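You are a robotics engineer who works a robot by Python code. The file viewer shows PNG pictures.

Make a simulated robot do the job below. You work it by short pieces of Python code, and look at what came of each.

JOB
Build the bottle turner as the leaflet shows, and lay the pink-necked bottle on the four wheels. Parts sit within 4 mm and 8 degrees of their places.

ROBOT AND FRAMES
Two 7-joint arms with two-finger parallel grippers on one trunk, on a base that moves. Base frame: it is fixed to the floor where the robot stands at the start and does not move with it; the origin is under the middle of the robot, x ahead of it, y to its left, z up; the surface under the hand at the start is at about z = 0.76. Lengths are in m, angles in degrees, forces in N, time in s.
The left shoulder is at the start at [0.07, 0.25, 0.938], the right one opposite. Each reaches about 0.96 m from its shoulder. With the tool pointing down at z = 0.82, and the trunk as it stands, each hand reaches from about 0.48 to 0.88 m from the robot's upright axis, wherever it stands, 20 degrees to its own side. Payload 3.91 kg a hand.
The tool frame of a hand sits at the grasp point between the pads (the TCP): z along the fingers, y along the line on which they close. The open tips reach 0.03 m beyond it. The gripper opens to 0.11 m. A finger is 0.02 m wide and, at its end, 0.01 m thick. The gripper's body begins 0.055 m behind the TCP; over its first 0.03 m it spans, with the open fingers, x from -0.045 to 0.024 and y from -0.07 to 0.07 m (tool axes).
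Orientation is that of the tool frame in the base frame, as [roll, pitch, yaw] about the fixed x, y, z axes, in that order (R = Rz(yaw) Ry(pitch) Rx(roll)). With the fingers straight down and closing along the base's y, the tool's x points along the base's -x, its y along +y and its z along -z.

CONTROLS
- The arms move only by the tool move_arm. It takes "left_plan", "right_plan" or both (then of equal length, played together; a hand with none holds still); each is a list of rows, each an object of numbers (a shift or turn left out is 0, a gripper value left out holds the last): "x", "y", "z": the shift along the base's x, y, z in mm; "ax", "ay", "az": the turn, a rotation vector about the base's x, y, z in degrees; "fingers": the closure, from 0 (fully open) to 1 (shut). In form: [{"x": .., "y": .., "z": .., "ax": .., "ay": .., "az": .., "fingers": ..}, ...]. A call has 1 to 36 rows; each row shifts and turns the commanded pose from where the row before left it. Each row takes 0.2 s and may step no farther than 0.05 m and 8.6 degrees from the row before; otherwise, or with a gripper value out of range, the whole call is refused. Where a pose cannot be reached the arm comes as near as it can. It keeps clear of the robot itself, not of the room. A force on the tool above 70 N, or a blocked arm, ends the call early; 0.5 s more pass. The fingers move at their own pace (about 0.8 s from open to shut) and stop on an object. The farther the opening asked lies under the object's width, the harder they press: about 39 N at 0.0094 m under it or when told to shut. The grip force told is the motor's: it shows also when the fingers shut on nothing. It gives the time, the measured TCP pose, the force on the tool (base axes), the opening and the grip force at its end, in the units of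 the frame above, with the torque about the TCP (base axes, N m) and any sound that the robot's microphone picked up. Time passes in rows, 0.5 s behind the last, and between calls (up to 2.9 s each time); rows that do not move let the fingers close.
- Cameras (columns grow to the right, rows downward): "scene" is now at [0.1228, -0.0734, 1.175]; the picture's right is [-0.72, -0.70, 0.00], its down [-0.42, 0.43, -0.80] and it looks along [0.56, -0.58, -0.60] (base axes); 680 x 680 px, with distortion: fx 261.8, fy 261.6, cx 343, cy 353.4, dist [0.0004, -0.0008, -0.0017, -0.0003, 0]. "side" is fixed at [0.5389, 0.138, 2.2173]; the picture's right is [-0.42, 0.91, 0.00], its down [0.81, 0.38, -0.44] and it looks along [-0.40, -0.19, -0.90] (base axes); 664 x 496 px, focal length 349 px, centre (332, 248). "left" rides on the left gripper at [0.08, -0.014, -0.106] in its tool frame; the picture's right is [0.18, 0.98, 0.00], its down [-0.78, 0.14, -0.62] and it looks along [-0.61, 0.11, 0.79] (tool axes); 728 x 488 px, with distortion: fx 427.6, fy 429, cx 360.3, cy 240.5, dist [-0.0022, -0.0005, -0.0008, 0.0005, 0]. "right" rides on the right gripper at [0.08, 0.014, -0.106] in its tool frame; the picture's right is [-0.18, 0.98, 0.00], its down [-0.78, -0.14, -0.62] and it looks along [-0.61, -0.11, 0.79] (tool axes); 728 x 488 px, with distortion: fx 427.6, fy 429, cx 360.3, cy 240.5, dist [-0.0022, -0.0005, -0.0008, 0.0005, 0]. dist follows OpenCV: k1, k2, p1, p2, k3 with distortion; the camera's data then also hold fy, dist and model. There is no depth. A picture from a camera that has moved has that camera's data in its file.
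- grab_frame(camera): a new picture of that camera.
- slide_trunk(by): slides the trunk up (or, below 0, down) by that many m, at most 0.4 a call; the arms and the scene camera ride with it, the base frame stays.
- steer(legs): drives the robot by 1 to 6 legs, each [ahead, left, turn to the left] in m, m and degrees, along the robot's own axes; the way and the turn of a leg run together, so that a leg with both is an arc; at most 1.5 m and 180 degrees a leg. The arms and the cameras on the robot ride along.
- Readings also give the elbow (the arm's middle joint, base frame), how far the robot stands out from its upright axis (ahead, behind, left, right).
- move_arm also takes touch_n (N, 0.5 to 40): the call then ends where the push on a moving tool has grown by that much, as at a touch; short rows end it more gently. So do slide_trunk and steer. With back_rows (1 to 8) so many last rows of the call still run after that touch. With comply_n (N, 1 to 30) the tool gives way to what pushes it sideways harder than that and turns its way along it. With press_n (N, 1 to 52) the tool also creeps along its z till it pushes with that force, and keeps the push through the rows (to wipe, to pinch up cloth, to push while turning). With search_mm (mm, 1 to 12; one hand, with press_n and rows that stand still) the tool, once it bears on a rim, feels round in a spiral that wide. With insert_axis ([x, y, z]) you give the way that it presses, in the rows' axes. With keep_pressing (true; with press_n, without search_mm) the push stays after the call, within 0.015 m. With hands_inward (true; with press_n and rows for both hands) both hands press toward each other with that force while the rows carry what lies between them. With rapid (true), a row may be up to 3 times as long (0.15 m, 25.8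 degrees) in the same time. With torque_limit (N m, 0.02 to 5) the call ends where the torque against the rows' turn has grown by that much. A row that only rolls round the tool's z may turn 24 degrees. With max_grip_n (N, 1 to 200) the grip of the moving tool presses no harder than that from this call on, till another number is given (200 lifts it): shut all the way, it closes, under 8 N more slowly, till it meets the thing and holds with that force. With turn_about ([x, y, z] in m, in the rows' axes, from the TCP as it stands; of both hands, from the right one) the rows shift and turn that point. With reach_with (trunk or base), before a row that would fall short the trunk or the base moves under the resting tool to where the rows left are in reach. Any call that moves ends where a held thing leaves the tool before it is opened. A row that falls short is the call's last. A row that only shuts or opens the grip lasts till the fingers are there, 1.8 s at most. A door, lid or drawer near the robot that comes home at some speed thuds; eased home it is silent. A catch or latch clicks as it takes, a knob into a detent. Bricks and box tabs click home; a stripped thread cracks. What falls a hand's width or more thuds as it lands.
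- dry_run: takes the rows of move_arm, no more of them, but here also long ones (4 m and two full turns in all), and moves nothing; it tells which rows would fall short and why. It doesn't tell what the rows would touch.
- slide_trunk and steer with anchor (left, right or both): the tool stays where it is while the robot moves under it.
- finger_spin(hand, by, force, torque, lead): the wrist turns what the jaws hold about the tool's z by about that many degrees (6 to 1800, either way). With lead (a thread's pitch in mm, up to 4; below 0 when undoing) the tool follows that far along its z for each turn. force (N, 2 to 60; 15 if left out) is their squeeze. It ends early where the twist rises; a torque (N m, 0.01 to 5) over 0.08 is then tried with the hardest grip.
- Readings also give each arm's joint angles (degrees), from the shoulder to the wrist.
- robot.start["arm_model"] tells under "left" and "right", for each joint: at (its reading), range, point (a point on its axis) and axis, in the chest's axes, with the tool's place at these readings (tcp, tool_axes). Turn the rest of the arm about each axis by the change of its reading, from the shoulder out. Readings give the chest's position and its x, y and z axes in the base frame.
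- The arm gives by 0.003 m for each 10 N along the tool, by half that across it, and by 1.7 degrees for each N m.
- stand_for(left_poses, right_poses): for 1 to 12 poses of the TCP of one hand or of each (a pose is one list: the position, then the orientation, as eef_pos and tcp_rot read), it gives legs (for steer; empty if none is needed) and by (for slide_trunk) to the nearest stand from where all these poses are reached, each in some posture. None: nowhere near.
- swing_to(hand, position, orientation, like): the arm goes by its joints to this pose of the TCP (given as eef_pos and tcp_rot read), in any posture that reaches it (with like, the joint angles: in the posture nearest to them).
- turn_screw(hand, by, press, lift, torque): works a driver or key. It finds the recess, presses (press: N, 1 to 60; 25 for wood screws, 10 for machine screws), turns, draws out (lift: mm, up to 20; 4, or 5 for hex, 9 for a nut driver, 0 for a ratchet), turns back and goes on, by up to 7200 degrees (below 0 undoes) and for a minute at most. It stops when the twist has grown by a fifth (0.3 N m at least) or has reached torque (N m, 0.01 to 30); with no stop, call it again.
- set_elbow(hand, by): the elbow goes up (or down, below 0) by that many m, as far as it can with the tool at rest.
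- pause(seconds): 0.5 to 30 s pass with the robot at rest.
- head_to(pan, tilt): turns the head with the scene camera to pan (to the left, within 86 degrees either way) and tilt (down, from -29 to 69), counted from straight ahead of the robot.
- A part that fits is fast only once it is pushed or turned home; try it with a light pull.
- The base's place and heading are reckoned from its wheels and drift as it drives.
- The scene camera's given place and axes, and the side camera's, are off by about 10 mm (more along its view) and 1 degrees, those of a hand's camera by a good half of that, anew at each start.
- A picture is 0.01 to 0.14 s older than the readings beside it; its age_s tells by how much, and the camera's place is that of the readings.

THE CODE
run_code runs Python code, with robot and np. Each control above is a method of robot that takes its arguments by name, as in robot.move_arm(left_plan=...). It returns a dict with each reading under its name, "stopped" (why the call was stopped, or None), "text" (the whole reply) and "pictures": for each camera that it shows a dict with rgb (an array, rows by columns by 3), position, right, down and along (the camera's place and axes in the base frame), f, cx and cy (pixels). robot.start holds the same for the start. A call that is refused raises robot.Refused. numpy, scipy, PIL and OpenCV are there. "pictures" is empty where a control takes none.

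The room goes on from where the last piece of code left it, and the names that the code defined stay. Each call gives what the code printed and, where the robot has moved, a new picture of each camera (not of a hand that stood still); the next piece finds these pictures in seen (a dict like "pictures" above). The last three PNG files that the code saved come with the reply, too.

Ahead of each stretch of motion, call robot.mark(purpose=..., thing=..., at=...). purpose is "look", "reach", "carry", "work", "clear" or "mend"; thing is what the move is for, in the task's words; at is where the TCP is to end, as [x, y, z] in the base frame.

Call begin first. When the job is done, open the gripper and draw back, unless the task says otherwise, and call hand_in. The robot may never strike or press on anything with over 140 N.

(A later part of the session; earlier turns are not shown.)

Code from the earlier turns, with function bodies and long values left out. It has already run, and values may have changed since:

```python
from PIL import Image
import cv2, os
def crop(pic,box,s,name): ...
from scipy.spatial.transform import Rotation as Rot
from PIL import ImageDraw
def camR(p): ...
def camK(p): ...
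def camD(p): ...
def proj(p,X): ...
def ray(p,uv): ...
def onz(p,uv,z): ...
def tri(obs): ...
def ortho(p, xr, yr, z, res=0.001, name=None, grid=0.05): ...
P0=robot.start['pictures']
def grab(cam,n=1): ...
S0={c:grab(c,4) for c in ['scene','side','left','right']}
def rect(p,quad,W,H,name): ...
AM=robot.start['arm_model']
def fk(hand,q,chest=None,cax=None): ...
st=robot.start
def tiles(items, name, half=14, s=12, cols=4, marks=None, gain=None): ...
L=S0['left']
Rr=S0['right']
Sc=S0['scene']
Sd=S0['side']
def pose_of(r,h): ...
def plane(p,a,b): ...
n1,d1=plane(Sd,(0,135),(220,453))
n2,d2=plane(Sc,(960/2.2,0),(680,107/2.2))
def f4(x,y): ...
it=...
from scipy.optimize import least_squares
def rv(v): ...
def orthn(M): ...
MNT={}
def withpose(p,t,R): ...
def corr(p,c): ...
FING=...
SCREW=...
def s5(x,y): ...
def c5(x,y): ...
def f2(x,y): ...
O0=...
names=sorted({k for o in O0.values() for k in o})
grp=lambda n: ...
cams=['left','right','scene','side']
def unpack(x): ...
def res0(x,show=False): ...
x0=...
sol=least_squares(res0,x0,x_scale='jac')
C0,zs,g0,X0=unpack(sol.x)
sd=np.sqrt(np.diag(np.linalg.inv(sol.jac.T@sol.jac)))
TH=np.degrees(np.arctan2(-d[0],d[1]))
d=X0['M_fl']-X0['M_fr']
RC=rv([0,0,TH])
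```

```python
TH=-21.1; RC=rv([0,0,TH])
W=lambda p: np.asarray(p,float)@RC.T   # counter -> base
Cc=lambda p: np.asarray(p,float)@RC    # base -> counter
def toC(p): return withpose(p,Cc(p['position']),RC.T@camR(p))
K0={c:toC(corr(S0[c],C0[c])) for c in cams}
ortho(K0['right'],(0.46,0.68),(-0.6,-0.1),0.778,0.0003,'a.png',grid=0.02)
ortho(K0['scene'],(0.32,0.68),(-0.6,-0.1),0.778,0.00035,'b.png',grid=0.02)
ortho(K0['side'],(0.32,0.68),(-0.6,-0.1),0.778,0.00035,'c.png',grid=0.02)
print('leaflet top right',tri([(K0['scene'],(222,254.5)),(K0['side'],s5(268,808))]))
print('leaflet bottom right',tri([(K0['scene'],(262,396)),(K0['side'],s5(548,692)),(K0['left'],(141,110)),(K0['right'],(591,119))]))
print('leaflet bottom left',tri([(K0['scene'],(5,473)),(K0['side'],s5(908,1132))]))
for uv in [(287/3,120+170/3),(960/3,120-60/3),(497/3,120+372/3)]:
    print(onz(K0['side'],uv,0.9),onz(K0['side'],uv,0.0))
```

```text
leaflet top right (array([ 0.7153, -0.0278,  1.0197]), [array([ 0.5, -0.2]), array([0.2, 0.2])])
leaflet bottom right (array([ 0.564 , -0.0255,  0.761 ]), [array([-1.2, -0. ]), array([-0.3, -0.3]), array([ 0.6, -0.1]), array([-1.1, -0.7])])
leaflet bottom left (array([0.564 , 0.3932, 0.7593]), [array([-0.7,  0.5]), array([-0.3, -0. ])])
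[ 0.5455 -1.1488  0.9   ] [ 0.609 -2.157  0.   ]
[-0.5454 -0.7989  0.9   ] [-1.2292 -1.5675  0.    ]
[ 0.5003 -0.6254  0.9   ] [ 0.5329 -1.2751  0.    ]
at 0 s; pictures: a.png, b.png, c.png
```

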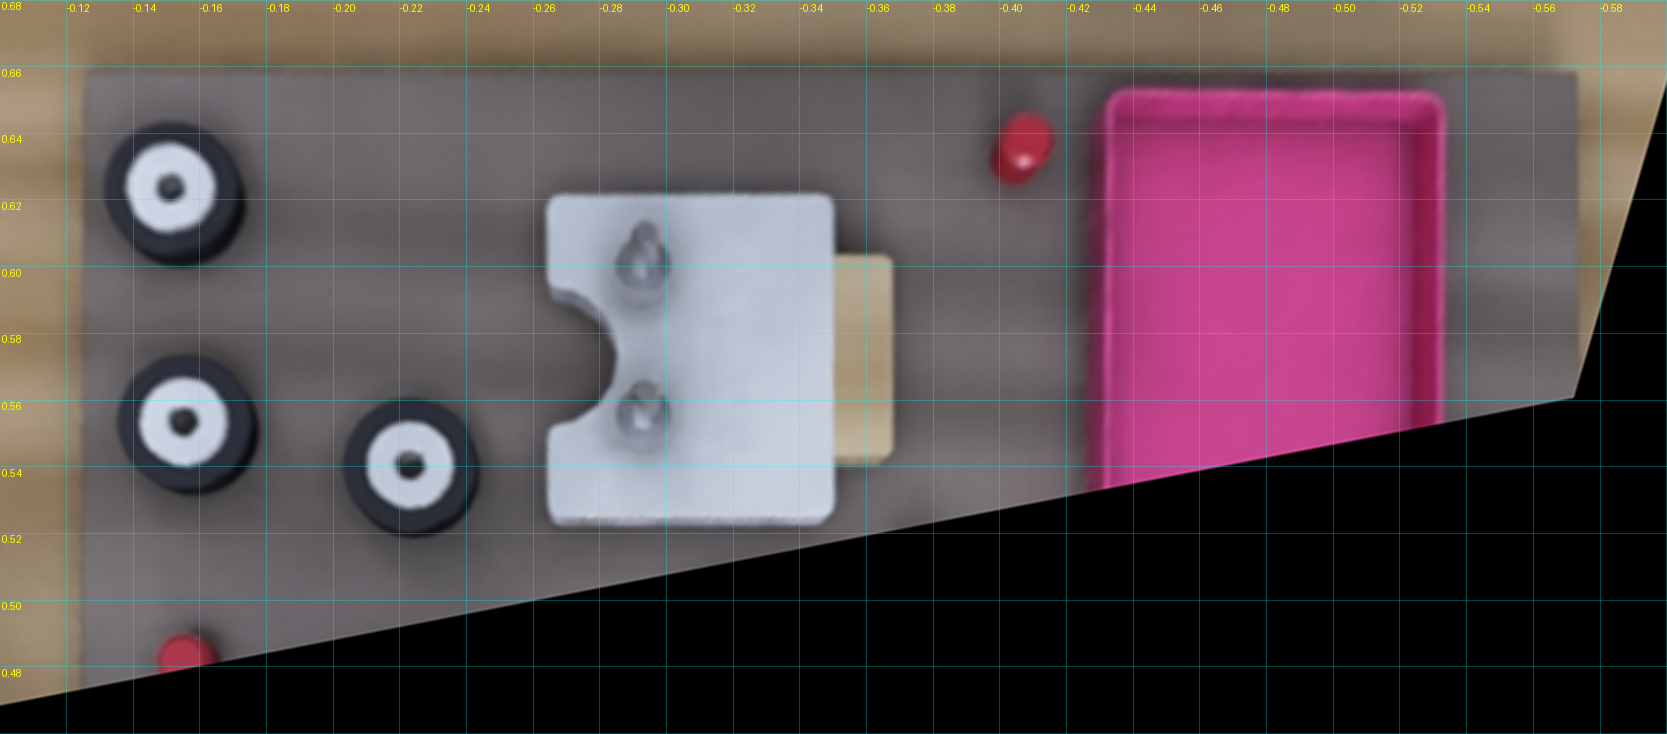

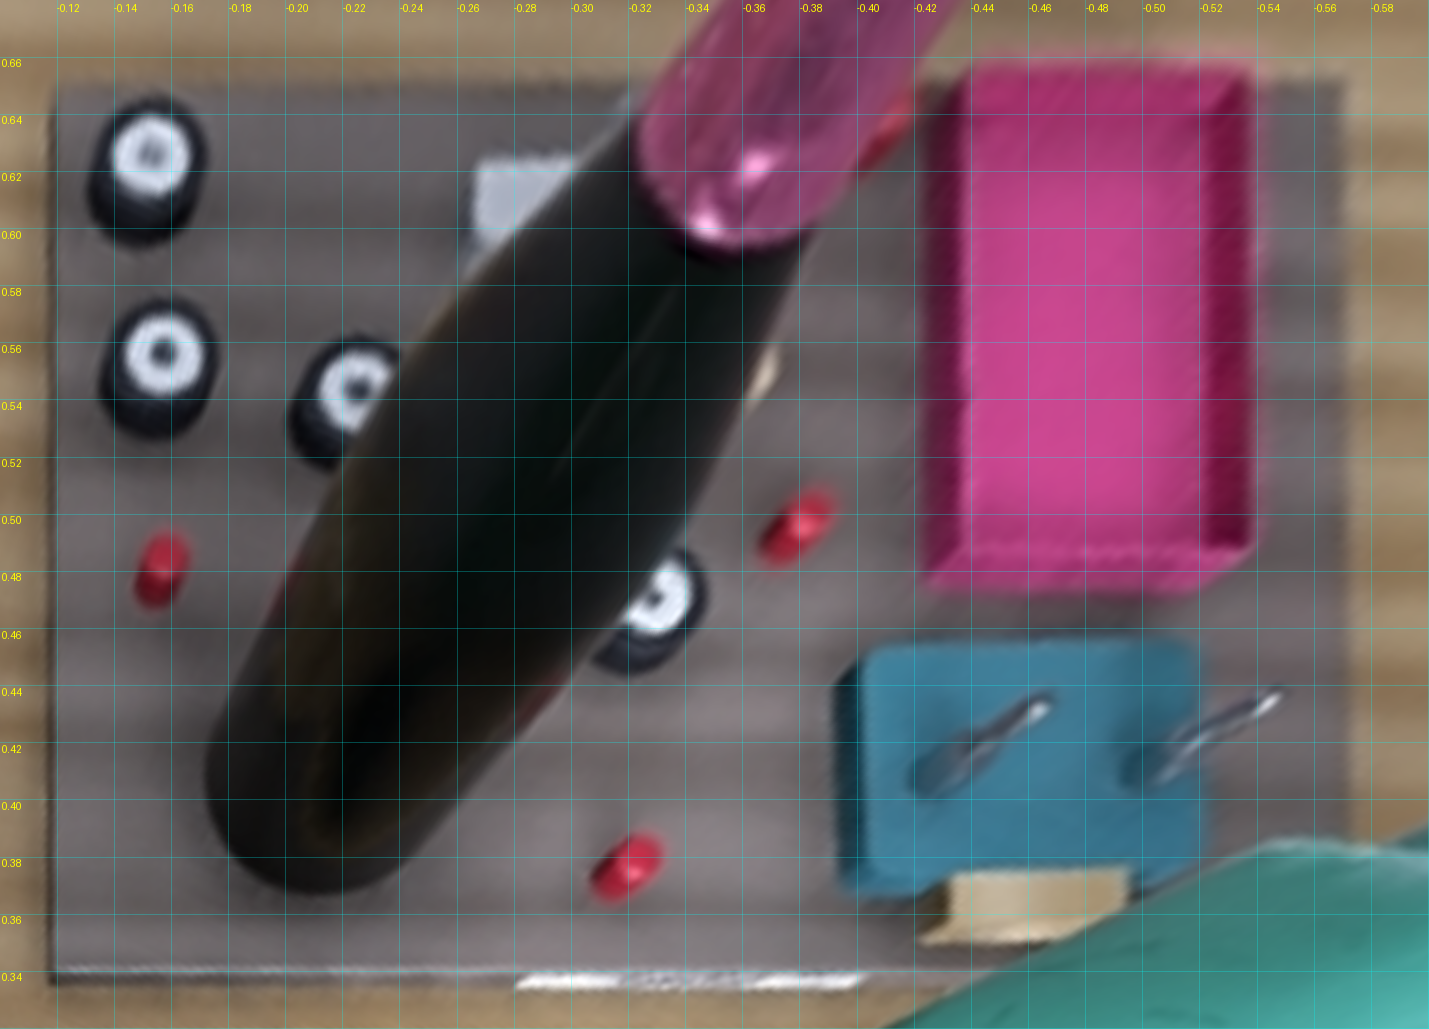

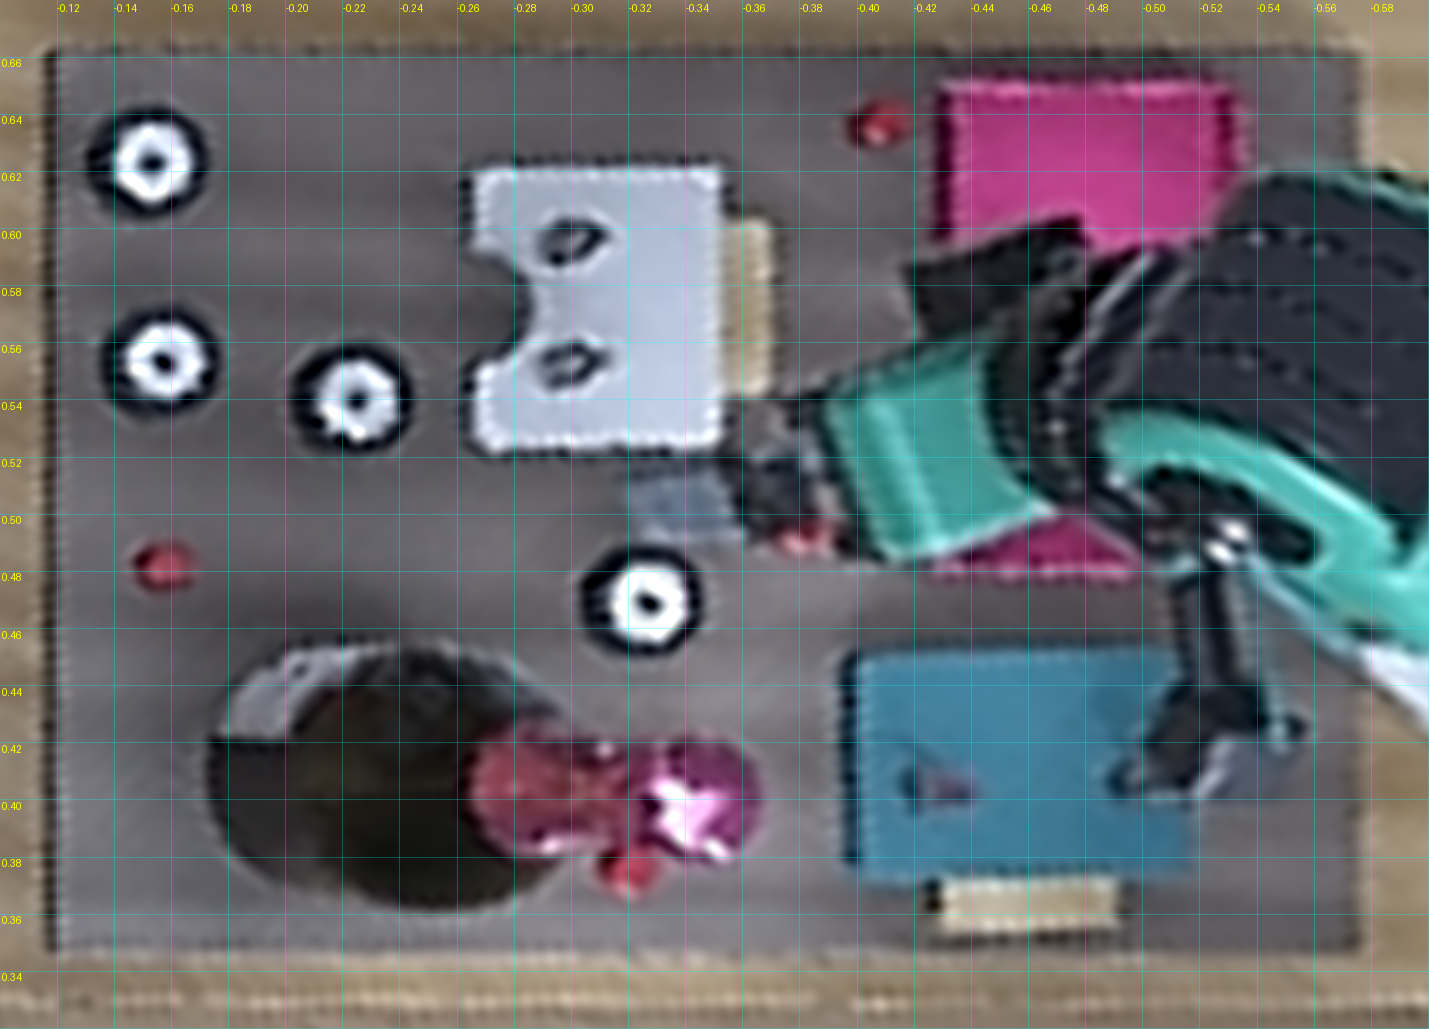

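```python
U,V,Z=np.eye(3)
def nrm(a): a=np.asarray(a,float); return a/np.linalg.norm(a)
def ori(z,x):
    z=nrm(z); x=np.asarray(x,float); x=nrm(x-z*(x@z)); return np.stack([x,np.cross(z,x),z],1)
def lean(az,al,cam='high'):
    # hand lies toward azimuth az (deg from +u to +v) from the tips, al from upright
    h=np.array([np.cos(np.radians(az)),np.sin(np.radians(az)),0]); a=np.radians(al)
    z=-(h*np.sin(a)+Z*np.cos(a)); x=-h*np.cos(a)+Z*np.sin(a)
    return ori(z,x if cam=='high' else -x)
LIM=np.array(AM['left']['range'])
def ikall(hand,t,R,stand,psis=np.arange(-30,151,10)):
    # stand: u,v,heading(rel. counter),chest z ; returns list of (psi,q,S,E,W) ; psi 0 = elbow down, 90 = out
    Rb=rv([0,0,stand[2]]); o=np.array([stand[0],stand[1],stand[3]])
    t=Rb.T@(t-o); R=Rb.T@R; M=np.diag([1,-1,1.]) if hand=='right' else np.eye(3)
    t=M@t; R=M@R@M
    S=np.array([0.07,0.25,0]); Wp=t-0.19*R[:,2]; d=Wp-S; D=np.linalg.norm(d)
    a=np.hypot(.4,.02); b=np.hypot(.37,.02)
    c=(D*D-a*a-b*b)/(2*a*b)
    if abs(c)>1: return []
    q4=np.degrees(np.arccos(c)+np.arctan2(.02,.4)+np.arctan2(.02,.37))
    R4=rv([0,-q4,0]); e0=np.array([.02,0,-.4]); w0=e0+R4@[-.02,0,-.37]
    n0=nrm(w0); m0=nrm(e0-n0*(e0@n0)); F0=np.stack([n0,m0,np.cross(n0,m0)],1)
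    n=d/D; dn=nrm(-Z-0.3*U-n*((-Z-0.3*U)@n)); ot=np.cross(n,dn); out=[]
    for ps in psis:
        m=dn*np.cos(np.radians(ps))+ot*np.sin(np.radians(ps))
        R3=np.stack([n,m,np.cross(n,m)],1)@F0.T
        e=Rot.from_matrix(R3).as_euler('YXZ',degrees=True)
        w=Rot.from_matrix((R3@R4).T@R@np.diag([-1,1,-1.])).as_euler('ZYZ',degrees=True)
        for s in ([-e[0],e[1],e[2]],[-e[0]+180,180-e[1],e[2]+180]):
            for ww in ([w[0],-w[1],w[2]],[w[0]+180,w[1],w[2]+180]):
                q=(np.array(s+[q4]+ww)+180)%360-180
                if np.all(q>=LIM[:,0]) and np.all(q<=LIM[:,1]):
                    out.append((ps,q)+tuple(Rb@M@p+o for p in (S,S+R3@e0,Wp)))
    return out
BOT=np.array([0.411,-0.215]); ZM=0.7665
def d_bottle(P):
    h=P[:,2]-ZM; r=np.hypot(P[:,0]-BOT[0],P[:,1]-BOT[1])
    hs=np.linspace(0,0.3,31); rs=np.interp(hs,[0,.12,.19,.22,.3],[.043,.043,.022,.018,.018])
    return np.min(np.hypot(np.maximum(r[:,None]-rs,0),h[:,None]-hs),1)
def d_leaf(P):
    o=np.array([0.564,-0.027,0.76]); e=nrm([0.151,0,0.26]); Q=P-o
    a=np.clip(Q@e,0,.3); b=np.clip(Q[:,1],0,.42); return np.linalg.norm(Q-a[:,None]*e-b[:,None]*V,axis=1)
def d_shelf(P): return np.hypot(np.maximum(0.66-P[:,0],0),np.maximum(1.32-P[:,2],0))
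def d_env(P): return np.min([d_bottle(P),d_leaf(P),d_shelf(P),0.88-P[:,0]],0)
def arm_clear(S,E,Wp):
    s=np.linspace(0,1,12)[:,None]
    return min((d_env(S+(E-S)*s)-.065).min(),(d_env(E+(Wp-E)*s)-.058).min())
def box(x,y,z,n=5): return np.stack(np.meshgrid(np.linspace(*x,n),np.linspace(*y,n),np.linspace(*z,n)),-1).reshape(-1,3)
def hand_pts(hand,op=0.11):
    s=1 if hand=='right' else -1
    return np.vstack([box((-.045,.024),(-.07,.07),(-.105,-.055),7),box((-.01,.01),(op/2,op/2+.014),(-.055,.03),4),box((-.01,.01),(-op/2-.014,-op/2),(-.055,.03),4),box((.06,.115),(s*.014-.025,s*.014+.025),(-.15,-.095),4),box((-.04,.04),(-.04,.04),(-.19,-.105),4)])
def hand_clear(hand,t,R,op=.11): return d_env(hand_pts(hand,op)@R.T+t).min()
def at(p,R,off=0.025): return np.array(p)-R[:,2]*off,R
KP={
'tray':('right',*at([.566,-.482,.775],lean(0,0))),
'tray_p':('right',*at([.467,.099,.79],lean(90,0))),
'teal':('right',*at([.405,-.458,.785],lean(0,40))),
'teal_p':('right',*at([.467,.228,.816],lean(-90,50,'low'))),
'grey':('left',*at([.573,-.292,.785],lean(90,40))),
'grey_p':('left',*at([.467,-.015,.84],lean(90,50,'low'))),
'W4':('right',*at([.468,-.3245,.775],lean(-90,40))),
'W3':('right',*at([.54,-.223,.775],lean(-90,40))),
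'W1':('left',*at([.622,-.152,.775],lean(115,40))),
'W2':('left',*at([.553,-.156,.775],lean(100,40))),
'C1':('left',*at([.481,-.156,.775],lean(90,35))),
'C2L':('left',*at([.377,-.319,.775],lean(175,40))),
'C3L':('left',*at([.493,-.38,.775],lean(60,45))),
'C4L':('left',*at([.637,-.408,.775],lean(95,45))),
'C4R':('right',*at([.637,-.408,.775],lean(-110,40))),
'bot':('left',*at([.411,-.215,.875],lean(120,65,'high'),0)),
'bot_p':('left',*at([.467,.12,.87],lean(-90,25,'low'),0)),
}
import warnings; warnings.filterwarnings('ignore')
def report(stand,keys=None):
    print('stand',stand)
    for k,(h,t,R) in KP.items():
        if keys and k not in keys: continue
        so=ikall(h,t,R,stand); s=''
        for sg in (1,-1):
            ok=[x for x in so if np.sign(x[1][5])==sg]; ps=[x[0] for x in ok]; fr=[x[0] for x in ok if arm_clear(*x[2:])>0.015]
            s+=' | j6%+d lim %s free %s'%(sg,(int(min(ps)),int(max(ps)),len(ps)) if ps else None,(int(min(fr)),int(max(fr))) if fr else None)
            if fr and sg==(1 if h=='right' else -1):
                x=min([x for x in ok if x[0] in fr],key=lambda x:abs(x[0]-70)); s+=' %s'%np.round(x[1]).astype(int)
        print('%-7s hand %.3f'%(k,hand_clear(h,t,R,.06)),s)
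report([0,0,21,1.25]); report([0,-0.12,0,1.25]); report([0,-0.2,0,1.25]); report([0,-0.15,-10,1.25])
```

```text
0  86 -52 -50]
W4      hand 0.056  | j6+1 lim (10, 150, 14) free (10, 150) [-43  53  21 103 -81  64 -87] | j6-1 lim (10, 150, 12) free (10, 150)
W3      hand 0.029  | j6+1 lim (0, 120, 13) free (0, 120) [-18  60  -5 102 -85  56 -73] | j6-1 lim (0, 120, 13) free (0, 120)
W1      hand 0.001  | j6+1 lim (40, 110, 8) free (40, 110) | j6-1 lim (40, 110, 8) free (40, 110) [ 52 -19 -84  47  69 -42 152]
W2      hand 0.009  | j6+1 lim (30, 130, 11) free (30, 130) | j6-1 lim (30, 130, 11) free (30, 130) [ 50 -14 -85  58  73 -48 141]
C1      hand 0.012  | j6+1 lim (20, 130, 12) free (20, 130) | j6-1 lim (20, 130, 12) free (20, 130) [ 49 -10 -87  70  69 -56 143]
C2L     hand 0.021  | j6+1 lim None free None | j6-1 lim None free None
C3L     hand 0.041  | j6+1 lim None free None | j6-1 lim None free None
C4L     hand 0.121  | j6+1 lim None free None | j6-1 lim None free None
C4R     hand 0.189  | j6+1 lim (-30, 120, 16) free (-20, 120) [-19  62   6  77 -71  59 -83] | j6-1 lim (-30, 110, 15) free (-20, 110)
bot     hand 0.001  | j6+1 lim (-10, 50, 7) free (-10, 50) | j6-1 lim (-10, 120, 13) free (-10, 120) [  43   -6  -97   93    8  -33 -141]
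bot_p   hand 0.085  | j6+1 lim (80, 150, 8) free (80, 150) | j6-1 lim (80, 150, 8) free (80, 150) [  60    1  -88   89   49 -113  154]
stand [0, -0.12, 0, 1.25]
tray    hand 0.189  | j6+1 lim (-30, 130, 12) free (-30, 130) [  39   50  -55   90 -121   83 -147] | j6-1 lim (-30, 130, 17) free (-30, 130)
tray_p  hand 0.059  | j6+1 lim (30, 70, 5) free (30, 30) [  33  -21  -55   68 -164  102  150] | j6-1 lim (30, 130, 11) free (30, 130)
teal    hand 0.132  | j6+1 lim (70, 130, 7) free (70, 130) [  35   48  -56   91 -101  113 -142] | j6-1 lim (70, 130, 7) free (70, 130)
teal_p  hand 0.068  | j6+1 lim (10, 140, 14) free (10, 140) [  25  -19  -48   69 -140   60  135] | j6-1 lim (10, 140, 14) free (10, 140)
grey    hand 0.049  | j6+1 lim (0, 150, 16) free (0, 150) | j6-1 lim (0, 150, 15) free (0, 150) [ 51   7 -78  71  76 -49 142]
grey_p  hand 0.080  | j6+1 lim (-10, 130, 15) free (-10, 130) | j6-1 lim (-10, 130, 15) free (-10, 130) [ 31  49 -57 109  91 -51 -56]
W4      hand 0.056  | j6+1 lim (-10, 130, 15) free (-10, 130) [ 22  53 -49 103 -93  58 -65] | j6-1 lim (-10, 120, 14) free (-10, 120)
W3      hand 0.029  | j6+1 lim (-20, 130, 16) free (-20, 130) [ 39  40 -64  92 -95  55 -57] | j6-1 lim (-30, 120, 16) free (-20, 120)
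W1      hand 0.001  | j6+1 lim (-10, 140, 16) free (-10, 140) | j6-1 lim (-20, 140, 14) free (-20, 140) [ 47  23 -73  83  60 -44 168]
W2      hand 0.009  | j6+1 lim (-20, 140, 17) free (-20, 140) | j6-1 lim (-20, 140, 17) free (-20, 140) [ 44  26 -73  90  68 -47 152]
C1      hand 0.012  | j6+1 lim (-10, 140, 16) free (-10, 140) | j6-1 lim (-20, 140, 16) free (-20, 140) [ 43  28 -75  98  64 -55 151]
C2L     hand 0.021  | j6+1 lim (-10, 110, 9) free (-10, 110) | j6-1 lim (-10, 110, 13) free (-10, 110) [  41   -8 -101   92    2  -97  -83]
C3L     hand 0.041  | j6+1 lim (10, 140, 14) free (50, 140) | j6-1 lim (10, 120, 12) free (50, 120) [ 52  -7 -81  54  96 -60 105]
C4L     hand 0.121  | j6+1 lim (20, 140, 13) free (20, 140) | j6-1 lim (20, 120, 11) free (20, 120) [ 56 -15 -79  34  92 -41 124]
C4R     hand 0.189  | j6+1 lim (-30, 130, 17) free (-30, 130) [ 38  48 -54  77 -84  53 -64] | j6-1 lim (-30, 120, 16) free (-30, 120)
bot     hand 0.001  | j6+1 lim (-20, 140, 13) free (-20, 140) | j6-1 lim (-20, 140, 15) free (-20, 140) [  37   28  -86  117   -3  -37 -132]
bot_p   hand 0.085  | j6+1 lim (-20, 140, 8) free (-20, 140) | j6-1 lim (-20, 110, 5) free (-20, 110) [  54   42  -80  113   51 -111  159]
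stand [0, -0.2, 0, 1.25]
tray    hand 0.189  | j6+1 lim (-30, 130, 14) free (-30, 130) [  42   44  -61   93 -123   85 -138] | j6-1 lim (-30, 130, 17) free (-30, 130)
tray_p  hand 0.059  | j6+1 lim None free None | j6-1 lim None free None
teal    hand 0.132  | j6+1 lim (70, 130, 7) free (70, 130) [  39   42  -62   93  -98  110 -132] | j6-1 lim (70, 130, 7) free (70, 130)
teal_p  hand 0.068  | j6+1 lim (60, 90, 4) free None | j6-1 lim (60, 90, 4) free None
grey    hand 0.049  | j6+1 lim (-10, 140, 16) free (0, 140) | j6-1 lim (-10, 130, 15) free (0, 130) [ 49  17 -75  79  78 -51 138]
grey_p  hand 0.080  | j6+1 lim (0, 120, 13) free (0, 120) | j6-1 lim (0, 120, 13) free (0, 120) [ 23  55 -46 107  99 -56 -68]
W4      hand 0.056  | j6+1 lim (-20, 130, 16) free (-20, 130) [  29   47  -59  104 -100   54  -53] | j6-1 lim (-20, 130, 16) free (-20, 130)
W3      hand 0.029  | j6+1 lim (-20, 140, 17) free (-20, 140) [  43   32  -70   91 -100   52  -48] | j6-1 lim (-20, 140, 17) free (-20, 140)
W1      hand 0.001  | j6+1 lim (-20, 130, 16) free (-20, 130) | j6-1 lim (-20, 140, 15) free (-20, 140) [ 44  32 -69  87  66 -44 159]
W2      hand 0.009  | j6+1 lim (-20, 140, 17) free (-20, 140) | j6-1 lim (-20, 140, 17) free (-20, 140) [ 41  35 -68  93  74 -48 143]
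C1      hand 0.012  | j6+1 lim (-20, 130, 16) free (-20, 130) | j6-1 lim (-20, 130, 16) free (-20, 130) [ 38  37 -69 102  69 -56 142]
C2L     hand 0.021  | j6+1 lim (-20, 130, 11) free (-20, 110) | j6-1 lim (-20, 130, 16) free (-20, 110) [  40    3 -101  105   -1  -98  -83]
C3L     hand 0.041  | j6+1 lim (0, 140, 15) free (60, 140) | j6-1 lim (0, 120, 13) free (60, 120) [ 50   5 -79  67  94 -62 107]
C4L     hand 0.121  | j6+1 lim (0, 140, 15) free (40, 140) | j6-1 lim (0, 120, 13) free (40, 120) [ 54  -1 -77  52  87 -42 130]
C4R     hand 0.189  | j6+1 lim (-30, 130, 17) free (-30, 130) [ 40  43 -59  81 -91  50 -53] | j6-1 lim (-30, 120, 16) free (-30, 120)
bot     hand 0.001  | j6+1 lim (-20, 130, 13) free (-20, 130) | j6-1 lim (-20, 130, 15) free (-20, 130) [  30   40  -78  122    4  -30 -142]
bot_p   hand 0.085  | j6+1 lim (-20, 130, 8) free (-20, 130) | j6-1 lim (-20, 130, 8) free (-20, 130) [  38   49  -59  115   41 -113  143]
stand [0, -0.15, -10, 1.25]
tray    hand 0.189  | j6+1 lim (-30, 140, 14) free (-30, 140) [  49   35  -66   83 -122   85 -148] | j6-1 lim (-30, 140, 18) free (-30, 140)
tray_p  hand 0.059  | j6+1 lim None free None | j6-1 lim None free None
teal    hand 0.132  | j6+1 lim (70, 140, 8) free (70, 140) [  45   34  -67   84 -101  114 -141] | j6-1 lim (70, 140, 8) free (70, 140)
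teal_p  hand 0.068  | j6+1 lim None free None | j6-1 lim None free None
grey    hand 0.049  | j6+1 lim (-20, 140, 17) free (0, 140) | j6-1 lim (-20, 140, 17) free (0, 140) [ 47  24 -73  84  72 -48 148]
grey_p  hand 0.080  | j6+1 lim (0, 120, 13) free (0, 120) | j6-1 lim (0, 110, 12) free (0, 110) [  6  59 -33 114  94 -50 -61]
W4      hand 0.056  | j6+1 lim (-10, 130, 15) free (-10, 130) [ 37  40 -64  96 -94  59 -62] | j6-1 lim (-10, 130, 15) free (-10, 130)
W3      hand 0.029  | j6+1 lim (-20, 140, 17) free (-20, 140) [ 47  25 -72  83 -95  57 -58] | j6-1 lim (-20, 130, 16) free (-20, 130)
W1      hand 0.001  | j6+1 lim (-20, 120, 15) free (-20, 120) | j6-1 lim (-30, 130, 15) free (-30, 130) [ 39  38 -65  93  57 -42 171]
W2      hand 0.009  | j6+1 lim (-20, 120, 15) free (-20, 120) | j6-1 lim (-20, 130, 15) free (-20, 130) [ 36  41 -65  99  66 -45 154]
C1      hand 0.012  | j6+1 lim (-20, 130, 16) free (-20, 130) | j6-1 lim (-20, 130, 14) free (-20, 130) [ 34  42 -66 107  63 -53 153]
C2L     hand 0.021  | j6+1 lim (-20, 130, 11) free (-20, 40) | j6-1 lim (-20, 130, 16) free (-20, 90) [  41    3  -98  102    1 -102  -78]
C3L     hand 0.041  | j6+1 lim (-10, 140, 16) free (40, 140) | j6-1 lim (-10, 120, 14) free (40, 120) [ 50  11 -77  71  92 -57 113]
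C4L     hand 0.121  | j6+1 lim (-10, 140, 16) free (30, 140) | j6-1 lim (-10, 140, 15) free (30, 140) [ 53   6 -76  58  81 -39 141]
C4R     hand 0.189  | j6+1 lim (-20, 140, 17) free (-20, 140) [ 49  33 -65  69 -86  55 -64] | j6-1 lim (-30, 120, 16) free (-30, 120)
bot     hand 0.001  | j6+1 lim (-20, 130, 12) free (-20, 130) | j6-1 lim (-20, 130, 14) free (-20, 130) [  28   41  -79  125  -11  -37 -127]
bot_p   hand 0.085  | j6+1 lim (-20, 120, 7) free (-20, 120) | j6-1 lim (-20, 100, 5) free (-20, 100) [  30   54  -53  121   44 -115  153]
at 0 s; pictures: none, as the robot has not moved
```

```python
import itertools,time
def fast(hand,t,R,ST,psis=(30,50,70,90,110)):
    # vectorised over stands; returns per stand, per psi: clearance, j2, |j6|, and D
    sg=1 if hand=='left' else -1; hd=np.radians(ST[:,2]); f=np.stack([np.cos(hd),np.sin(hd),0*hd],1); l=np.stack([-np.sin(hd),np.cos(hd),0*hd],1)*sg
    S=ST[:,[0,1,3]]+0.07*f+0.25*l; Wp=t-0.19*R[:,2]; d=Wp-S; D=np.linalg.norm(d,axis=1); n=d/D[:,None]
    a=(D*D+.4005**2-.3705**2)/(2*D); r=np.sqrt(np.maximum(.4005**2-a*a,0))
    dn=-Z-0.3*f; dn=dn-n*(dn*n).sum(1)[:,None]; dn/=np.linalg.norm(dn,axis=1)[:,None]; ot=np.cross(n,dn)*sg
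    cl=[];j2=[];j6=[]
    for ps in np.radians(psis):
        E=S+n*a[:,None]+r[:,None]*(dn*np.cos(ps)+ot*np.sin(ps))
        P=np.concatenate([S+(E-S)*s for s in (.6,.8)]+[E+(Wp-E)*s for s in np.linspace(0,1,8)])
        dd=np.hypot(np.maximum(np.hypot(P[:,0]-BOT[0],P[:,1]-BOT[1])-.02,0),np.maximum(P[:,2]-1.066,0)).reshape(10,-1).min(0)-.058
        cl.append(dd); j2.append(np.degrees(np.arcsin(np.clip(((E-S)*l).sum(1)/.4005,-1,1)))); j6.append(np.degrees(np.arccos(np.clip((Wp-E)@R[:,2]/.3705,-1,1))))
    return np.array(cl).T,np.array(j2).T,np.array(j6).T,D
KP['tw_n']=('right',*at([.43,.215,.816],lean(-90,50,'low')))
KP['tw_f']=('right',*at([.504,.215,.816],lean(-90,50,'low')))
KP['tw_f0']=('right',*at([.504,.17,.82],lean(-90,50,'low')))
KP['C2R']=('right',*at([.377,-.319,.775],lean(-90,40)))
g=[np.arange(-.16,.021,.03),np.arange(-.25,.16,.04),np.arange(-30,31,10),np.arange(1.05,1.501,.05)]
ST=np.array(list(itertools.product(*g))); sh=[len(a) for a in g]
def score(k):
    cl,j2,j6,D=fast(*KP[k],ST,psis=(55,75,95,115))
    return np.min([cl.min(1),(j2.min(1)+23)*.004,(115-j6[:,1:].max(1))*.005,(0.765-D)*2],0).reshape(sh)
SC={k:score(k) for k in KP}
sr=np.min([SC[k] for k in ['tray','tray_p','teal','teal_p','W4','W3','tw_n','tw_f','tw_f0','C4R','C2R']],0)
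for keys in (['grey','grey_p','W1','W2','C1'],['grey','grey_p','W1','W2','C1','C4L']):
    sl=np.min([SC[k] for k in keys],0)
    tot=np.minimum(sr.max(3),sl.max(3))
    for i in np.argsort(-tot.ravel())[:8]:
        ix=np.unravel_index(i,tot.shape); print([round(float(g[j][ix[j]]),2) for j in range(3)],round(tot[ix],3),'R z',round(g[3][sr[ix].argmax()],2),round(sr[ix].max(),3),'L z',round(g[3][sl[ix].argmax()],2),round(sl[ix].max(),3))
    tot=np.minimum(sr,sl)
    for i in np.argsort(-tot.ravel())[:5]: print('one height',ST[i],round(tot.ravel()[i],3))
for i in np.argsort(-sr.ravel())[:8]: print('right only',ST[i],round(sr.ravel()[i],3))
```

```text
[-0.16, -0.09, 0.0] -0.011 R z 1.2 -0.011 L z 1.05 0.042
[0.02, -0.25, 30.0] -0.011 R z 1.05 -0.011 L z 1.15 0.029
[-0.1, -0.09, 10.0] -0.012 R z 1.4 -0.012 L z 1.05 0.006
[0.02, -0.09, 10.0] -0.013 R z 1.5 -0.013 L z 1.15 0.048
[-0.01, -0.13, 20.0] -0.013 R z 1.5 -0.013 L z 1.1 0.01
[-0.13, -0.09, 0.0] -0.014 R z 1.3 -0.014 L z 1.05 0.057
[0.02, -0.17, 20.0] -0.014 R z 1.5 -0.014 L z 1.15 0.04
[-0.1, -0.05, -10.0] -0.015 R z 1.25 -0.015 L z 1.05 0.09
one height [ 0.02 -0.25 30.    1.05] -0.011
one height [ -0.1   -0.05 -10.     1.25] -0.015
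one height [ -0.01  -0.05 -10.     1.4 ] -0.016
one height [ 0.02 -0.21 30.    1.1 ] -0.016
one height [ 0.02 -0.21 30.    1.05] -0.017
[-0.1, -0.05, -10.0] -0.015 R z 1.25 -0.015 L z 1.05 0.003
[-0.01, -0.05, -10.0] -0.016 R z 1.4 -0.016 L z 1.05 0.055
[-0.01, -0.05, 0.0] -0.016 R z 1.45 -0.016 L z 1.05 -0.006
[-0.07, -0.01, -20.0] -0.022 R z 1.2 -0.022 L z 1.05 0.077
[-0.07, -0.05, -10.0] -0.023 R z 1.3 -0.023 L z 1.05 0.036
[-0.04, -0.09, 0.0] -0.024 R z 1.4 -0.024 L z 1.05 0.009
[-0.07, -0.01, -10.0] -0.025 R z 1.3 -0.025 L z 1.05 -0.001
[-0.04, -0.05, -10.0] -0.025 R z 1.35 -0.025 L z 1.05 0.047
one height [ -0.07  -0.01 -20.     1.2 ] -0.022
one height [ -0.04  -0.01 -20.     1.25] -0.029
one height [ -0.01   0.03 -30.     1.2 ] -0.031
one height [ -0.07   0.03 -20.     1.15] -0.031
one height [ 0.02 -0.21 20.    1.05] -0.031
right only [-0.07 -0.13 30.    1.5 ] -0.006
right only [-0.16 -0.09  0.    1.2 ] -0.011
right only [ 0.02 -0.25 30.    1.05] -0.011
right only [-0.04 -0.17 30.    1.5 ] -0.011
right only [-0.1  -0.09 10.    1.4 ] -0.012
right only [ 0.02 -0.09 10.    1.5 ] -0.013
right only [-0.01 -0.13 20.    1.5 ] -0.013
right only [-0.16 -0.13 10.    1.3 ] -0.013
at 0 s; pictures: none, as the robot has not moved
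```

```python
def table(stand,keys):
    print('stand',stand); ps=np.arange(0,151,15); print('        D    '+' '.join('%5d'%p for p in ps))
    for k in keys:
        cl,j2,j6,D=fast(*KP[k],np.array([stand],float),psis=ps)
        print('%-7s %.2f '%(k,D[0])+' '.join('%4d%s'%(c*1000,'2' if a<-23 else '6' if b>115 else ' ') for c,a,b in zip(cl[0],j2[0],j6[0])))
rk=['tray','tray_p','teal','teal_p','W4','W3','tw_f0','C4R']
for s in ([0,0,21,1.3],[0,0,21,1.5],[-.01,-.05,0,1.42],[-.1,-.05,0,1.25],[-.05,.1,0,1.25],[-.05,.25,0,1.25]): table(s,rk)
```

```text
stand [0, 0, 21, 1.3]
        D        0    15    30    45    60    75    90   105   120   135   150
tray    0.58  104   143   174   195   209   218   224   225   225   221   215 
tray_p  0.53  130    78    19   -37   -58   -23    18    69   114   154   188 
teal    0.58   956  1316  1566  1746  186   193   196   198   198   197   192 
teal_p  0.54  112    69    19   -27   -57   -33    -1    35    77   117   149 
W4      0.54  118   145   163   172   176   176   176   176   176   176   176 
W3      0.55   37    66    84   101   109   115   116   116   116   116   116 
tw_f0   0.53   71    29    -9   -42   -49   -24     1    31    60    92   118 
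C4R     0.65  119   155   177   196   212   223   230   233   231   225   214 
stand [0, 0, 21, 1.5]
        D        0    15    30    45    60    75    90   105   120   135   150
tray    0.71   94   122   145   164   181   191   199   204   205   204   200 
tray_p  0.66  126    89    53    23    19    40    69   105   140   169   194 
teal    0.72   85   109   127   144   157   166   171   174   174   172   166 
teal_p  0.68  110    78    46    18     4    11    34    64    97   124   149 
W4      0.69  112   132   149   160   169   173   175   176   176   175   168 
W3      0.70   33    51    68    83    93   101   106   109   110   109   103 
tw_f0   0.68   68    40    12   -16   -23    -6    16    42    69    95   116 
C4R     0.78  139   139   139   139   139   139   139   139   139   139   139 
stand [-0.01, -0.05, 0, 1.42]
        D        0    15    30    45    60    75    90   105   120   135   150
tray    0.69  133   158   180   196   208   215   220   222   221   218   213 
tray_p  0.71  1312  102    73    43    21    17    34    58    85   114   1412
teal    0.69  121   143   161   175   184   191   194   195   195   192   185 
teal_p  0.72  111    89    63    38    17     4     6    22    45    71    972
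W4      0.65  142   157   168   175   176   176   176   176   176   176   176 
W3      0.68   54    73    86    97   106   110   114   116   116   115   111 
tw_f0   0.71   66    44    22     0   -23   -37   -23     0    20    42    64 
C4R     0.75  153   171   187   199   209   217   222   223   222   217   210 
stand [-0.1, -0.05, 0, 1.25]
        D        0    15    30    45    60    75    90   105   120   135   150
tray    0.68  141   168   188   203   212   218   221   221   218   212   200 
tray_p  0.68  1522  1222   90    60    30     5   -10     5    39    73   106 
teal    0.67  1306  1516  1696  1816  1896  193   195   195   194   190   179 
teal_p  0.68  1312  104    78    48    22     1   -11   -19     3    33    66 
W4      0.61  147   164   173   176   176   176   176   176   176   176   176 
W3      0.65   57    75    90   102   107   111   114   115   114   112   105 
tw_f0   0.68   81    56    30     6   -13   -29   -46   -53   -23     7    33 
C4R     0.73  169   190   210   224   234   241   244   243   237   227   213 
stand [-0.05, 0.1, 0, 1.25]
        D        0    15    30    45    60    75    90   105   120   135   150
tray    0.69   88   119   141   161   174   182   185   185   181   174   162 
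tray_p  0.57  190   151   104    60    16   -20   -45     2    54   103   147 
teal    0.68   826  1086  1326  1476  1606  168   172   171   166   158   143 
teal_p  0.58  163   132    95    56    18   -12   -35   -27    11    59   105 
W4      0.63  111   135   152   164   170   174   176   176   175   172   160 
W3      0.64   20    43    65    78    89    96   101   102   101    94    82 
tw_f0   0.59  113    85    51    18   -10   -31   -56   -42    -2    33    70 
C4R     0.76  100   116   131   143   152   157   158   156   151   143   132 
stand [-0.05, 0.25, 0, 1.25]
        D        0    15    30    45    60    75    90   105   120   135   150
tray    0.77   25    25    25    25    25    25    25    25    25    25    25 
tray_p  0.52  222   193   153   110    70    35     7    31    77   128   172 
teal    0.76   27    40    51    60    67    70    70    67    62    55    46 
teal_p  0.54  193   170   141   105    73    39    14     7    38    84   128 
W4      0.71   71    91   107   118   127   132   134   132   125   113    98 
W3      0.71  -12     3    18    31    41    48    51    51    44    34    23 
tw_f0   0.57  141   120    93    65    37    13    -5   -11    19    54    93 
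C4R     0.84   37    37    37    37    37    37    37    37    37    37    37
at 0 s; pictures: none, as the robot has not moved
```

```python
g=[np.arange(-.09,.001,.03),np.arange(-.33,.04,.03),np.arange(-10,41,5),np.arange(1.1,1.501,.05)]
ST=np.array(list(itertools.product(*g))); sh=[len(a) for a in g]
def score(k):
    cl,j2,j6,D=fast(*KP[k],ST,psis=(85,100,115))
    return np.min([cl.min(1),(j2.min(1)+23)*.008,(115-j6[:,1:].max(1))*.008,(0.765-D)*2],0).reshape(sh)
SC={k:score(k) for k in KP}
sr=np.min([SC[k] for k in ['tray','tray_p','teal','teal_p','W4','W3','tw_n','tw_f','tw_f0','C4R','C2R']],0)
for keys in (['grey','grey_p','W1','W2','C1'],):
    sl=np.min([SC[k] for k in keys],0)
    tot=np.minimum(sr.max(3),sl.max(3))
    for i in np.argsort(-tot.ravel())[:8]:
        ix=np.unravel_index(i,tot.shape); print([round(float(g[j][ix[j]]),2) for j in range(3)],round(tot[ix],3),'R z',round(g[3][sr[ix].argmax()],2),round(sr[ix].max(),3),'L z',round(g[3][sl[ix].argmax()],2),round(sl[ix].max(),3))
    tot=np.minimum(sr,sl)
    for i in np.argsort(-tot.ravel())[:4]: print('one height',ST[i],round(tot.ravel()[i],3))
for i in np.argsort(-sr.ravel())[:4]: print('right only',ST[i],round(sr.ravel()[i],3))
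KP['greyR']=('right',*at([.573,-.292,.785],lean(90,25)))
KP['greyRp']=('right',*at([.467,-.015,.84],lean(90,65,'low')))
KP['gwR']=('right',*at([.489,0.0,.84],lean(90,45,'low')))
KP['W1R']=('right',*at([.622,-.152,.775],lean(-90,40)))
KP['W2R']=('right',*at([.553,-.156,.775],lean(-80,40)))
KP['C1R']=('right',*at([.481,-.156,.775],lean(-40,40)))
rk=['tray','tray_p','teal','teal_p','W3','tw_f0','C4R','greyR','greyRp','gwR','W1R','W2R','C1R','grey','W1','C2L']
for s in ([0,0,21,1.4],[0,-.15,21,1.35],[0,-.21,21,1.25]): table(s,rk)
```

```text
[0.0, -0.3, 35.0] 0.021 R z 1.1 0.021 L z 1.1 0.043
[0.0, -0.24, 30.0] 0.021 R z 1.1 0.021 L z 1.1 0.044
[0.0, -0.27, 35.0] 0.018 R z 1.1 0.028 L z 1.1 0.018
[0.0, -0.21, 30.0] 0.016 R z 1.1 0.018 L z 1.1 0.016
[0.0, -0.27, 30.0] 0.014 R z 1.1 0.014 L z 1.1 0.071
[0.0, -0.21, 25.0] 0.012 R z 1.1 0.012 L z 1.1 0.068
[0.0, -0.33, 35.0] 0.012 R z 1.1 0.012 L z 1.1 0.064
[0.0, -0.33, 40.0] 0.012 R z 1.1 0.027 L z 1.1 0.012
one height [ 0.  -0.3 35.   1.1] 0.021
one height [ 0.   -0.24 30.    1.1 ] 0.021
one height [ 0.   -0.27 35.    1.1 ] 0.018
one height [ 0.   -0.21 30.    1.1 ] 0.016
right only [ 0.  -0.3 40.   1.1] 0.034
right only [ 0.   -0.18 40.    1.25] 0.032
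right only [ 0.   -0.21 40.    1.25] 0.031
right only [ 0.   -0.27 40.    1.15] 0.03
stand [0, 0, 21, 1.4]
        D        0    15    30    45    60    75    90   105   120   135   150
tray    0.64   99   134   162   184   199   210   216   219   220   218   213 
tray_p  0.59  129    82    34   -16   -56   -18    34    83   128   164   193 
teal    0.64   926  1226  146   164   178   186   192   195   195   192   186 
teal_p  0.61  111    74    31    -8   -46   -41     0    42    85   122   153 
W3      0.62   35    60    79    93   105   111   115   116   116   116   116 
tw_f0   0.60   70    34     0   -33   -58   -48    -6    31    64    95   120 
C4R     0.71  110   141   168   190   207   219   228   232   232   229   221 
greyR   0.59  -58   -49   -23     0    20    37    48    58    65    71    75 
greyRp  0.68  1536  1096   636   226   -56    26   396   846  130   171   206 
gwR     0.64  1406   916   396  -126  -416   -1    51   102   149   188   222 
W1R     0.66  -19     9    36    60    78    92   103   110   114   116   115 
W2R     0.63  -13    10    33    54    68    79    88    94    97    98    97 
C1R     0.63  -41   -18     4    25    43    58    69    77    82    85    86 
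grey    0.85   642   642   642   642   642   642   642   642   642   642   642
W1      0.80  1582  1582  1582  1582  1582  1582  1582  1582  1582  1582  1582
C2L     0.78  1162  1162  1162  1162  1162  1162  1162  1162  1162  1162  1162
stand [0, -0.15, 21, 1.35]
        D        0    15    30    45    60    75    90   105   120   135   150
tray    0.56  163   193   214   226   230   230   230   230   230   230   230 
tray_p  0.65   80    39    -4   -46   -58   -32    12    55    90   123   149 
teal    0.57  1486  1736  1896  198   198   198   198   198   198   198   198 
teal_p  0.66   66    29    -7   -39   -52   -41   -13    19    51    83   110 
W3      0.56   78    97   109   116   116   116   116   116   116   116   116 
tw_f0   0.64   24    -7   -35   -54   -41   -18     1    26    47    69    90 
C4R     0.62  189   225   252   271   283   288   291   291   291   291   285 
greyR   0.58  -33    -5    20    37    52    64    72    76    79    81    81 
greyRp  0.75   902   672   456   266   156   156   276   466   686   912  1142
gwR     0.71   842   466    66  -296  -466  -166   20    60    93   125   153 
W1R     0.63   36    64    88   108   121   132   138   141   143   143   139 
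W2R     0.59   31    55    73    89    96   102   105   105   105   105   105 
C1R     0.61    0    25    48    64    78    88    93    97    99    99    99 
grey    0.77   402   452   502   532   562   582   602   602   602   592   562
W1      0.73  133   142   152   156   160   163   164   164   164   164   162 
C2L     0.64  116   116   116   114   107    99    872   792   682   642   672
stand [0, -0.21, 21, 1.25]
        D        0    15    30    45    60    75    90   105   120   135   150
tray    0.49  185   213   227   230   230   230   230   230   230   230   230 
tray_p  0.65   672   22   -22   -58   -55   -26    -5    24    58    86   113 
teal    0.49  1686  1896  1986  1986  198   198   198   198   198   198   198 
teal_p  0.65   52    13   -24   -55   -49   -25    -5    10    29    54    79 
W3      0.50   91   107   116   116   116   116   116   116   116   116   116 
tw_f0   0.62   11   -20   -50   -44   -22    -1    16    29    39    52    67 
C4R     0.55  218   254   276   288   291   291   291   291   291   291   291 
greyR   0.54  -196   106   346   526   66    73    77    81    82    82    81 
greyRp  0.75   742   492   242    32  -122  -206  -196   -62   152   402   622
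gwR     0.71   682   292   -96  -456  -586  -536  -246   11    47    78   1042
W1R     0.58   56    84   109   125   136   142   145   145   145   145   144 
W2R     0.54   47    69    89    98   105   105   105   105   105   105   105 
C1R     0.56   146   44    63    80    89    95   100   100   100   100   100 
grey    0.70   212   382   50    61    71    78    81    83    84    81    752
W1      0.67  119   135   149   157   163   164   164   164   164   164   164 
C2L     0.54  116   116   116   113   104    91    77    63    502   392   432
at 0 s; pictures: none, as the robot has not moved
```

```python
def rvec(R): return np.degrees(Rot.from_matrix(R).as_rotvec())
def rod(a,th):
    K=np.array([[0,-a[2],a[1]],[a[2],0,-a[0]],[-a[1],a[0],0]]); return np.eye(3)+np.sin(th)*K+(1-np.cos(th))*K@K
AX0=np.array([[0,-1,0],[1,0,0],[0,0,1],[0,-1,0],[0,0,1],[0,-1,0],[0,0,1]],float)
OF0=np.array([[.07,.25,0],[0,0,0],[0,0,0],[.02,0,-.4],[-.02,0,-.37],[0,0,0],[0,0,0]])
def fkc(hand,q,stand):
    M=np.diag([1,-1,1.]) if hand=='right' else np.eye(3); R=np.eye(3); p=np.zeros(3); P=[];A=[]
    for i in range(7):
        p=p+R@OF0[i]; P.append(p); A.append(R@AX0[i]); R=R@rod(AX0[i],np.radians(q[i]))
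    t=p-0.19*R[:,2]; R=R@np.diag([-1,1,-1.])
    B=rod(Z,np.radians(stand[2]))@M; o=np.array([stand[0],stand[1],stand[3]])
    return B@t+o,B@R@M,np.array(P)@B.T+o,np.array(A)@B.T*np.linalg.det(M)
def swivel(hand,P,stand):
    f=rv([0,0,stand[2]])[:,0]; n=nrm(P[5]-P[1]); dn=-Z-.3*f; dn=nrm(dn-n*(dn@n)); ot=np.cross(n,dn)*(1 if hand=='left' else -1); e=P[3]-P[1]
    return np.degrees(np.arctan2(e@ot,e@dn))
WT=np.ones(7)
def dls(hand,q,t,R,stand,it=6):
    q=np.array(q,float)
    for k in range(it):
        t0,R0,P,A=fkc(hand,q,stand); e=np.r_[t-t0,np.radians(rvec(R@R0.T))]
        if np.linalg.norm(e)<2e-4: break
        J=np.vstack([np.cross(A,t0-P).T,A.T]); w=WT.copy()
        for _ in range(3):
            Jw=J*w; dq=np.degrees(w*(Jw.T@np.linalg.solve(Jw@Jw.T+1e-4*np.eye(6),e)))
            bad=((q>=LIM[:,1]-.01)&(dq>0))|((q<=LIM[:,0]+.01)&(dq<0))
            if not bad.any(): break
            w[bad]=0
        q=np.clip(q+dq*min(1,12/abs(dq).max()),LIM[:,0],LIM[:,1])
    return q,np.linalg.norm(e)
def stand_of(r):
    c=Cc(np.r_[r['chest position']]); a=r['chest axes'][0]; return [c[0],c[1],np.degrees(np.arctan2(a[1],a[0]))-TH,c[2]]
def poseC(r,h):
    t,R=pose_of(r,h); return Cc(t),RC.T@R
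def line(a,b,ds=.03,da=6):
    r=rvec(b[1]@a[1].T); n=int(np.ceil(max(np.linalg.norm(b[0]-a[0])/ds,np.linalg.norm(r)/da,1)))
    return [(a[0]+(b[0]-a[0])*s,rv(r*s)@a[1]) for s in np.arange(1,n+1)/n]
def simul(hand,q,path,stand,lab='',op=.11):
    mn=1;mh=1;me=0
    for t,R in path:
        q,e=dls(hand,q,t,R,stand); P=fkc(hand,q,stand)[2]; mn=min(mn,arm_clear(P[1],P[3],P[5])); mh=min(mh,hand_clear(hand,t,R,op)); me=max(me,e)
    print('%-8s'%lab,np.round(q).astype(int),'sw %.0f'%swivel(hand,P,stand),'E',P[3].round(2),'arm %.3f hand %.3f err %.3f'%(mn,mh,me)); return q
s0=stand_of(st); Q={}
for h in ['left','right']:
    q=st[h+'_joint angles']; print(fkc(h,q,s0)[0],poseC(st,h)[0])
    for z in np.arange(.94,1.47,.02): q,e=dls(h,q,*poseC(st,h),s0[:3]+[z])
    Q[h]=simul(h,q,[poseC(st,h)],s0[:3]+[1.46],h)
s1=s0[:3]+[1.46]
def up(p,d=.08): return p[0]+Z*d,p[1]
q=Q['right']; a=poseC(st,'right')
seq=[('tray',KP['tray'][1:]),('via',(np.array([.56,-.2,.93]),lean(45,0))),('tray_p',KP['tray_p'][1:]),('via',(np.array([.56,-.2,.93]),lean(45,0))),('teal',KP['teal'][1:]),('via',(np.array([.56,-.2,.93]),lean(60,0))),('teal_p',KP['teal_p'][1:])]
for lab,b in seq: q=simul('right',q,line(a,b),s1,lab); a=b
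```

```text
[0.4113 0.1024 1.0146] [0.4113 0.1028 1.0129]
left     [  63   12 -100  100   61  -80   93] sw 91 E [0.28 0.44 1.28] arm 0.217 hand 0.214 err 0.000
[ 0.516  -0.2594  1.0796] [ 0.5165 -0.2598  1.0795]
right    [ 110   78 -147  122 -108   57 -133] sw 107 E [ 0.39 -0.54  1.48] arm 0.094 hand 0.055 err 0.000
tray     [  51   64 -123   62  -64   22 -172] sw 136 E [ 0.42 -0.48  1.33] arm 0.099 hand 0.059 err 0.000
via      [  83   54 -139  100 -110   38 -146] sw 125 E [ 0.5  -0.41  1.42] arm 0.080 hand 0.038 err 0.000
tray_p   [  67   10 -135   77 -109   40 -164] sw 127 E [ 0.51 -0.13  1.29] arm 0.055 hand 0.015 err 0.000
via      [  84   53 -140  100 -110   37 -146] sw 125 E [ 0.5  -0.41  1.42] arm 0.054 hand 0.015 err 0.000
teal     [  34   61 -101   60  -69   64 -172] sw 125 E [ 0.39 -0.49  1.28] arm 0.076 hand 0.013 err 0.000
via      [  56   62 -101  100 -117   54 -171] sw 102 E [ 0.44 -0.47  1.34] arm 0.075 hand 0.009 err 0.000
teal_p   [  46   20 -105   71 -135    2 -172] sw 95 E [ 0.45 -0.22  1.19] arm 0.016 hand 0.020 err 0.000
at 0 s; pictures: none, as the robot has not moved
```

```python
LOG=[]
def rec(r,show=True):
    global cur
    cur=r; LOG.append({k:v for k,v in r.items() if k!='pictures'})
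    if show:
        s=stand_of(r); print('t',r['clock'],'stop',r['stopped'],'stand',np.round(s,4))
        for h in ['left','right']:
            if h+'_eef_pos' not in r: continue
            t,R=poseC(r,h); q=r[h+'_joint angles']; P=fkc(h,q,s)[2]
            print(' ',h,t,'z',R[:,2].round(3),'q',np.round(q).astype(int),'sw %.0f'%swivel(h,P,s),'clr %.3f'%arm_clear(P[1],P[3],P[5]),'F',Cc(r[h+'_ft_force']).round(1),'op',r[h+'_opening'],r[h+'_grip_force'])
        ex={k:v for k,v in r.items() if k not in st}
        if ex: print(' ',ex)
    return r
for h in ['left','right']:
    q=st[h+'_joint angles']
    for z in np.arange(.94,1.34,.02): q,e=dls(h,q,*poseC(st,h),s0[:3]+[z])
    simul(h,q,[poseC(st,h)],s0[:3]+[1.338],h)
robot.mark(purpose='reach',thing='pink tray',at=W([.566,-.482,.80]).tolist())
r=rec(robot.slide_trunk(by=0.4,anchor='both')); print(r['text'])
r=rec(robot.head_to(pan=-28,tilt=58))
```

```text
left     [ 72  13 -93 109  71 -90  97] sw 91 E [0.3  0.46 1.21] arm 0.217 hand 0.214 err 0.000
right    [ 134   88 -147  129  -97   79 -139] sw 89 E [ 0.33 -0.57  1.34] arm 0.094 hand 0.055 err 0.000
t 6.5 stop None stand [ 0.0039 -0.0003 21.1     1.3358]
  left [0.412  0.1015 1.0115] z [-0.002  0.001 -1.   ] q [ 72  13 -93 109  71 -90  97] sw 91 clr 0.216 F [ 0.4 -0.4 -0.2] op 0.1101 0.1
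  right [ 0.5166 -0.2599  1.0791] z [-0.003  0.003 -1.   ] q [ 135   88 -148  129  -97   79 -139] sw 89 clr 0.094 F [-0.6  0.2  0.3] op 0.1098 0.0
clock: 6.5
left_eef_pos: [0.4209, -0.0536, 1.0115]
left_tcp_rot: [179.9, -0.1, 180.0]
left_ft_force: [0.2, -0.5, -0.2]
left_torque: [-0.01, -0.02, -0.03]
left_opening: 0.1101
left_grip_force: 0.1
left_joint angles: [71.6, 12.6, -92.6, 109.2, 70.9, -89.8, 97.0]
left_elbow: [0.4437, 0.3162, 1.209]
right_eef_pos: [0.3884, -0.4285, 1.0791]
right_tcp_rot: [179.8, -0.1, 180.0]
right_ft_force: [-0.5, 0.4, 0.3]
right_torque: [0.02, -0.01, 0.0]
right_opening: 0.1098
right_grip_force: 0.0
right_joint angles: [134.8, 88.4, -147.6, 129.2, -97.3, 79.4, -139.1]
right_elbow: [0.0978, -0.6488, 1.34]
trunk travel left (down, up): [-0.773, 0.167]
robot x, y, heading: [-0.0016, 0.0031, -0.1]
stands out: [0.519, 0.29, 0.375, 0.726]
chest position: [0.0035, -0.0017, 1.3358]
chest axes: [[1.0, 0.0, -0.0029], [0.0, 1.0, 0.0017], [0.0029, -0.0017, 1.0]]
head pan, tilt: [-45.9, 36.4]
t 7.8 stop None stand [ 0.004  -0.0004 21.1     1.3357]
  left [0.4132 0.1019 1.0124] z [-0.002  0.001 -1.   ] q [ 72  13 -93 109  71 -90  97] sw 91 clr 0.216 F [0.1 0.5 0.2] op 0.1101 0.1
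  right [ 0.5168 -0.2599  1.0796] z [-0.003  0.003 -1.   ] q [ 135   88 -148  129  -97   80 -139] sw 89 clr 0.094 F [-0.3  0.4  0. ] op 0.1098 0.1
at 8 s; pictures: scene, side
```

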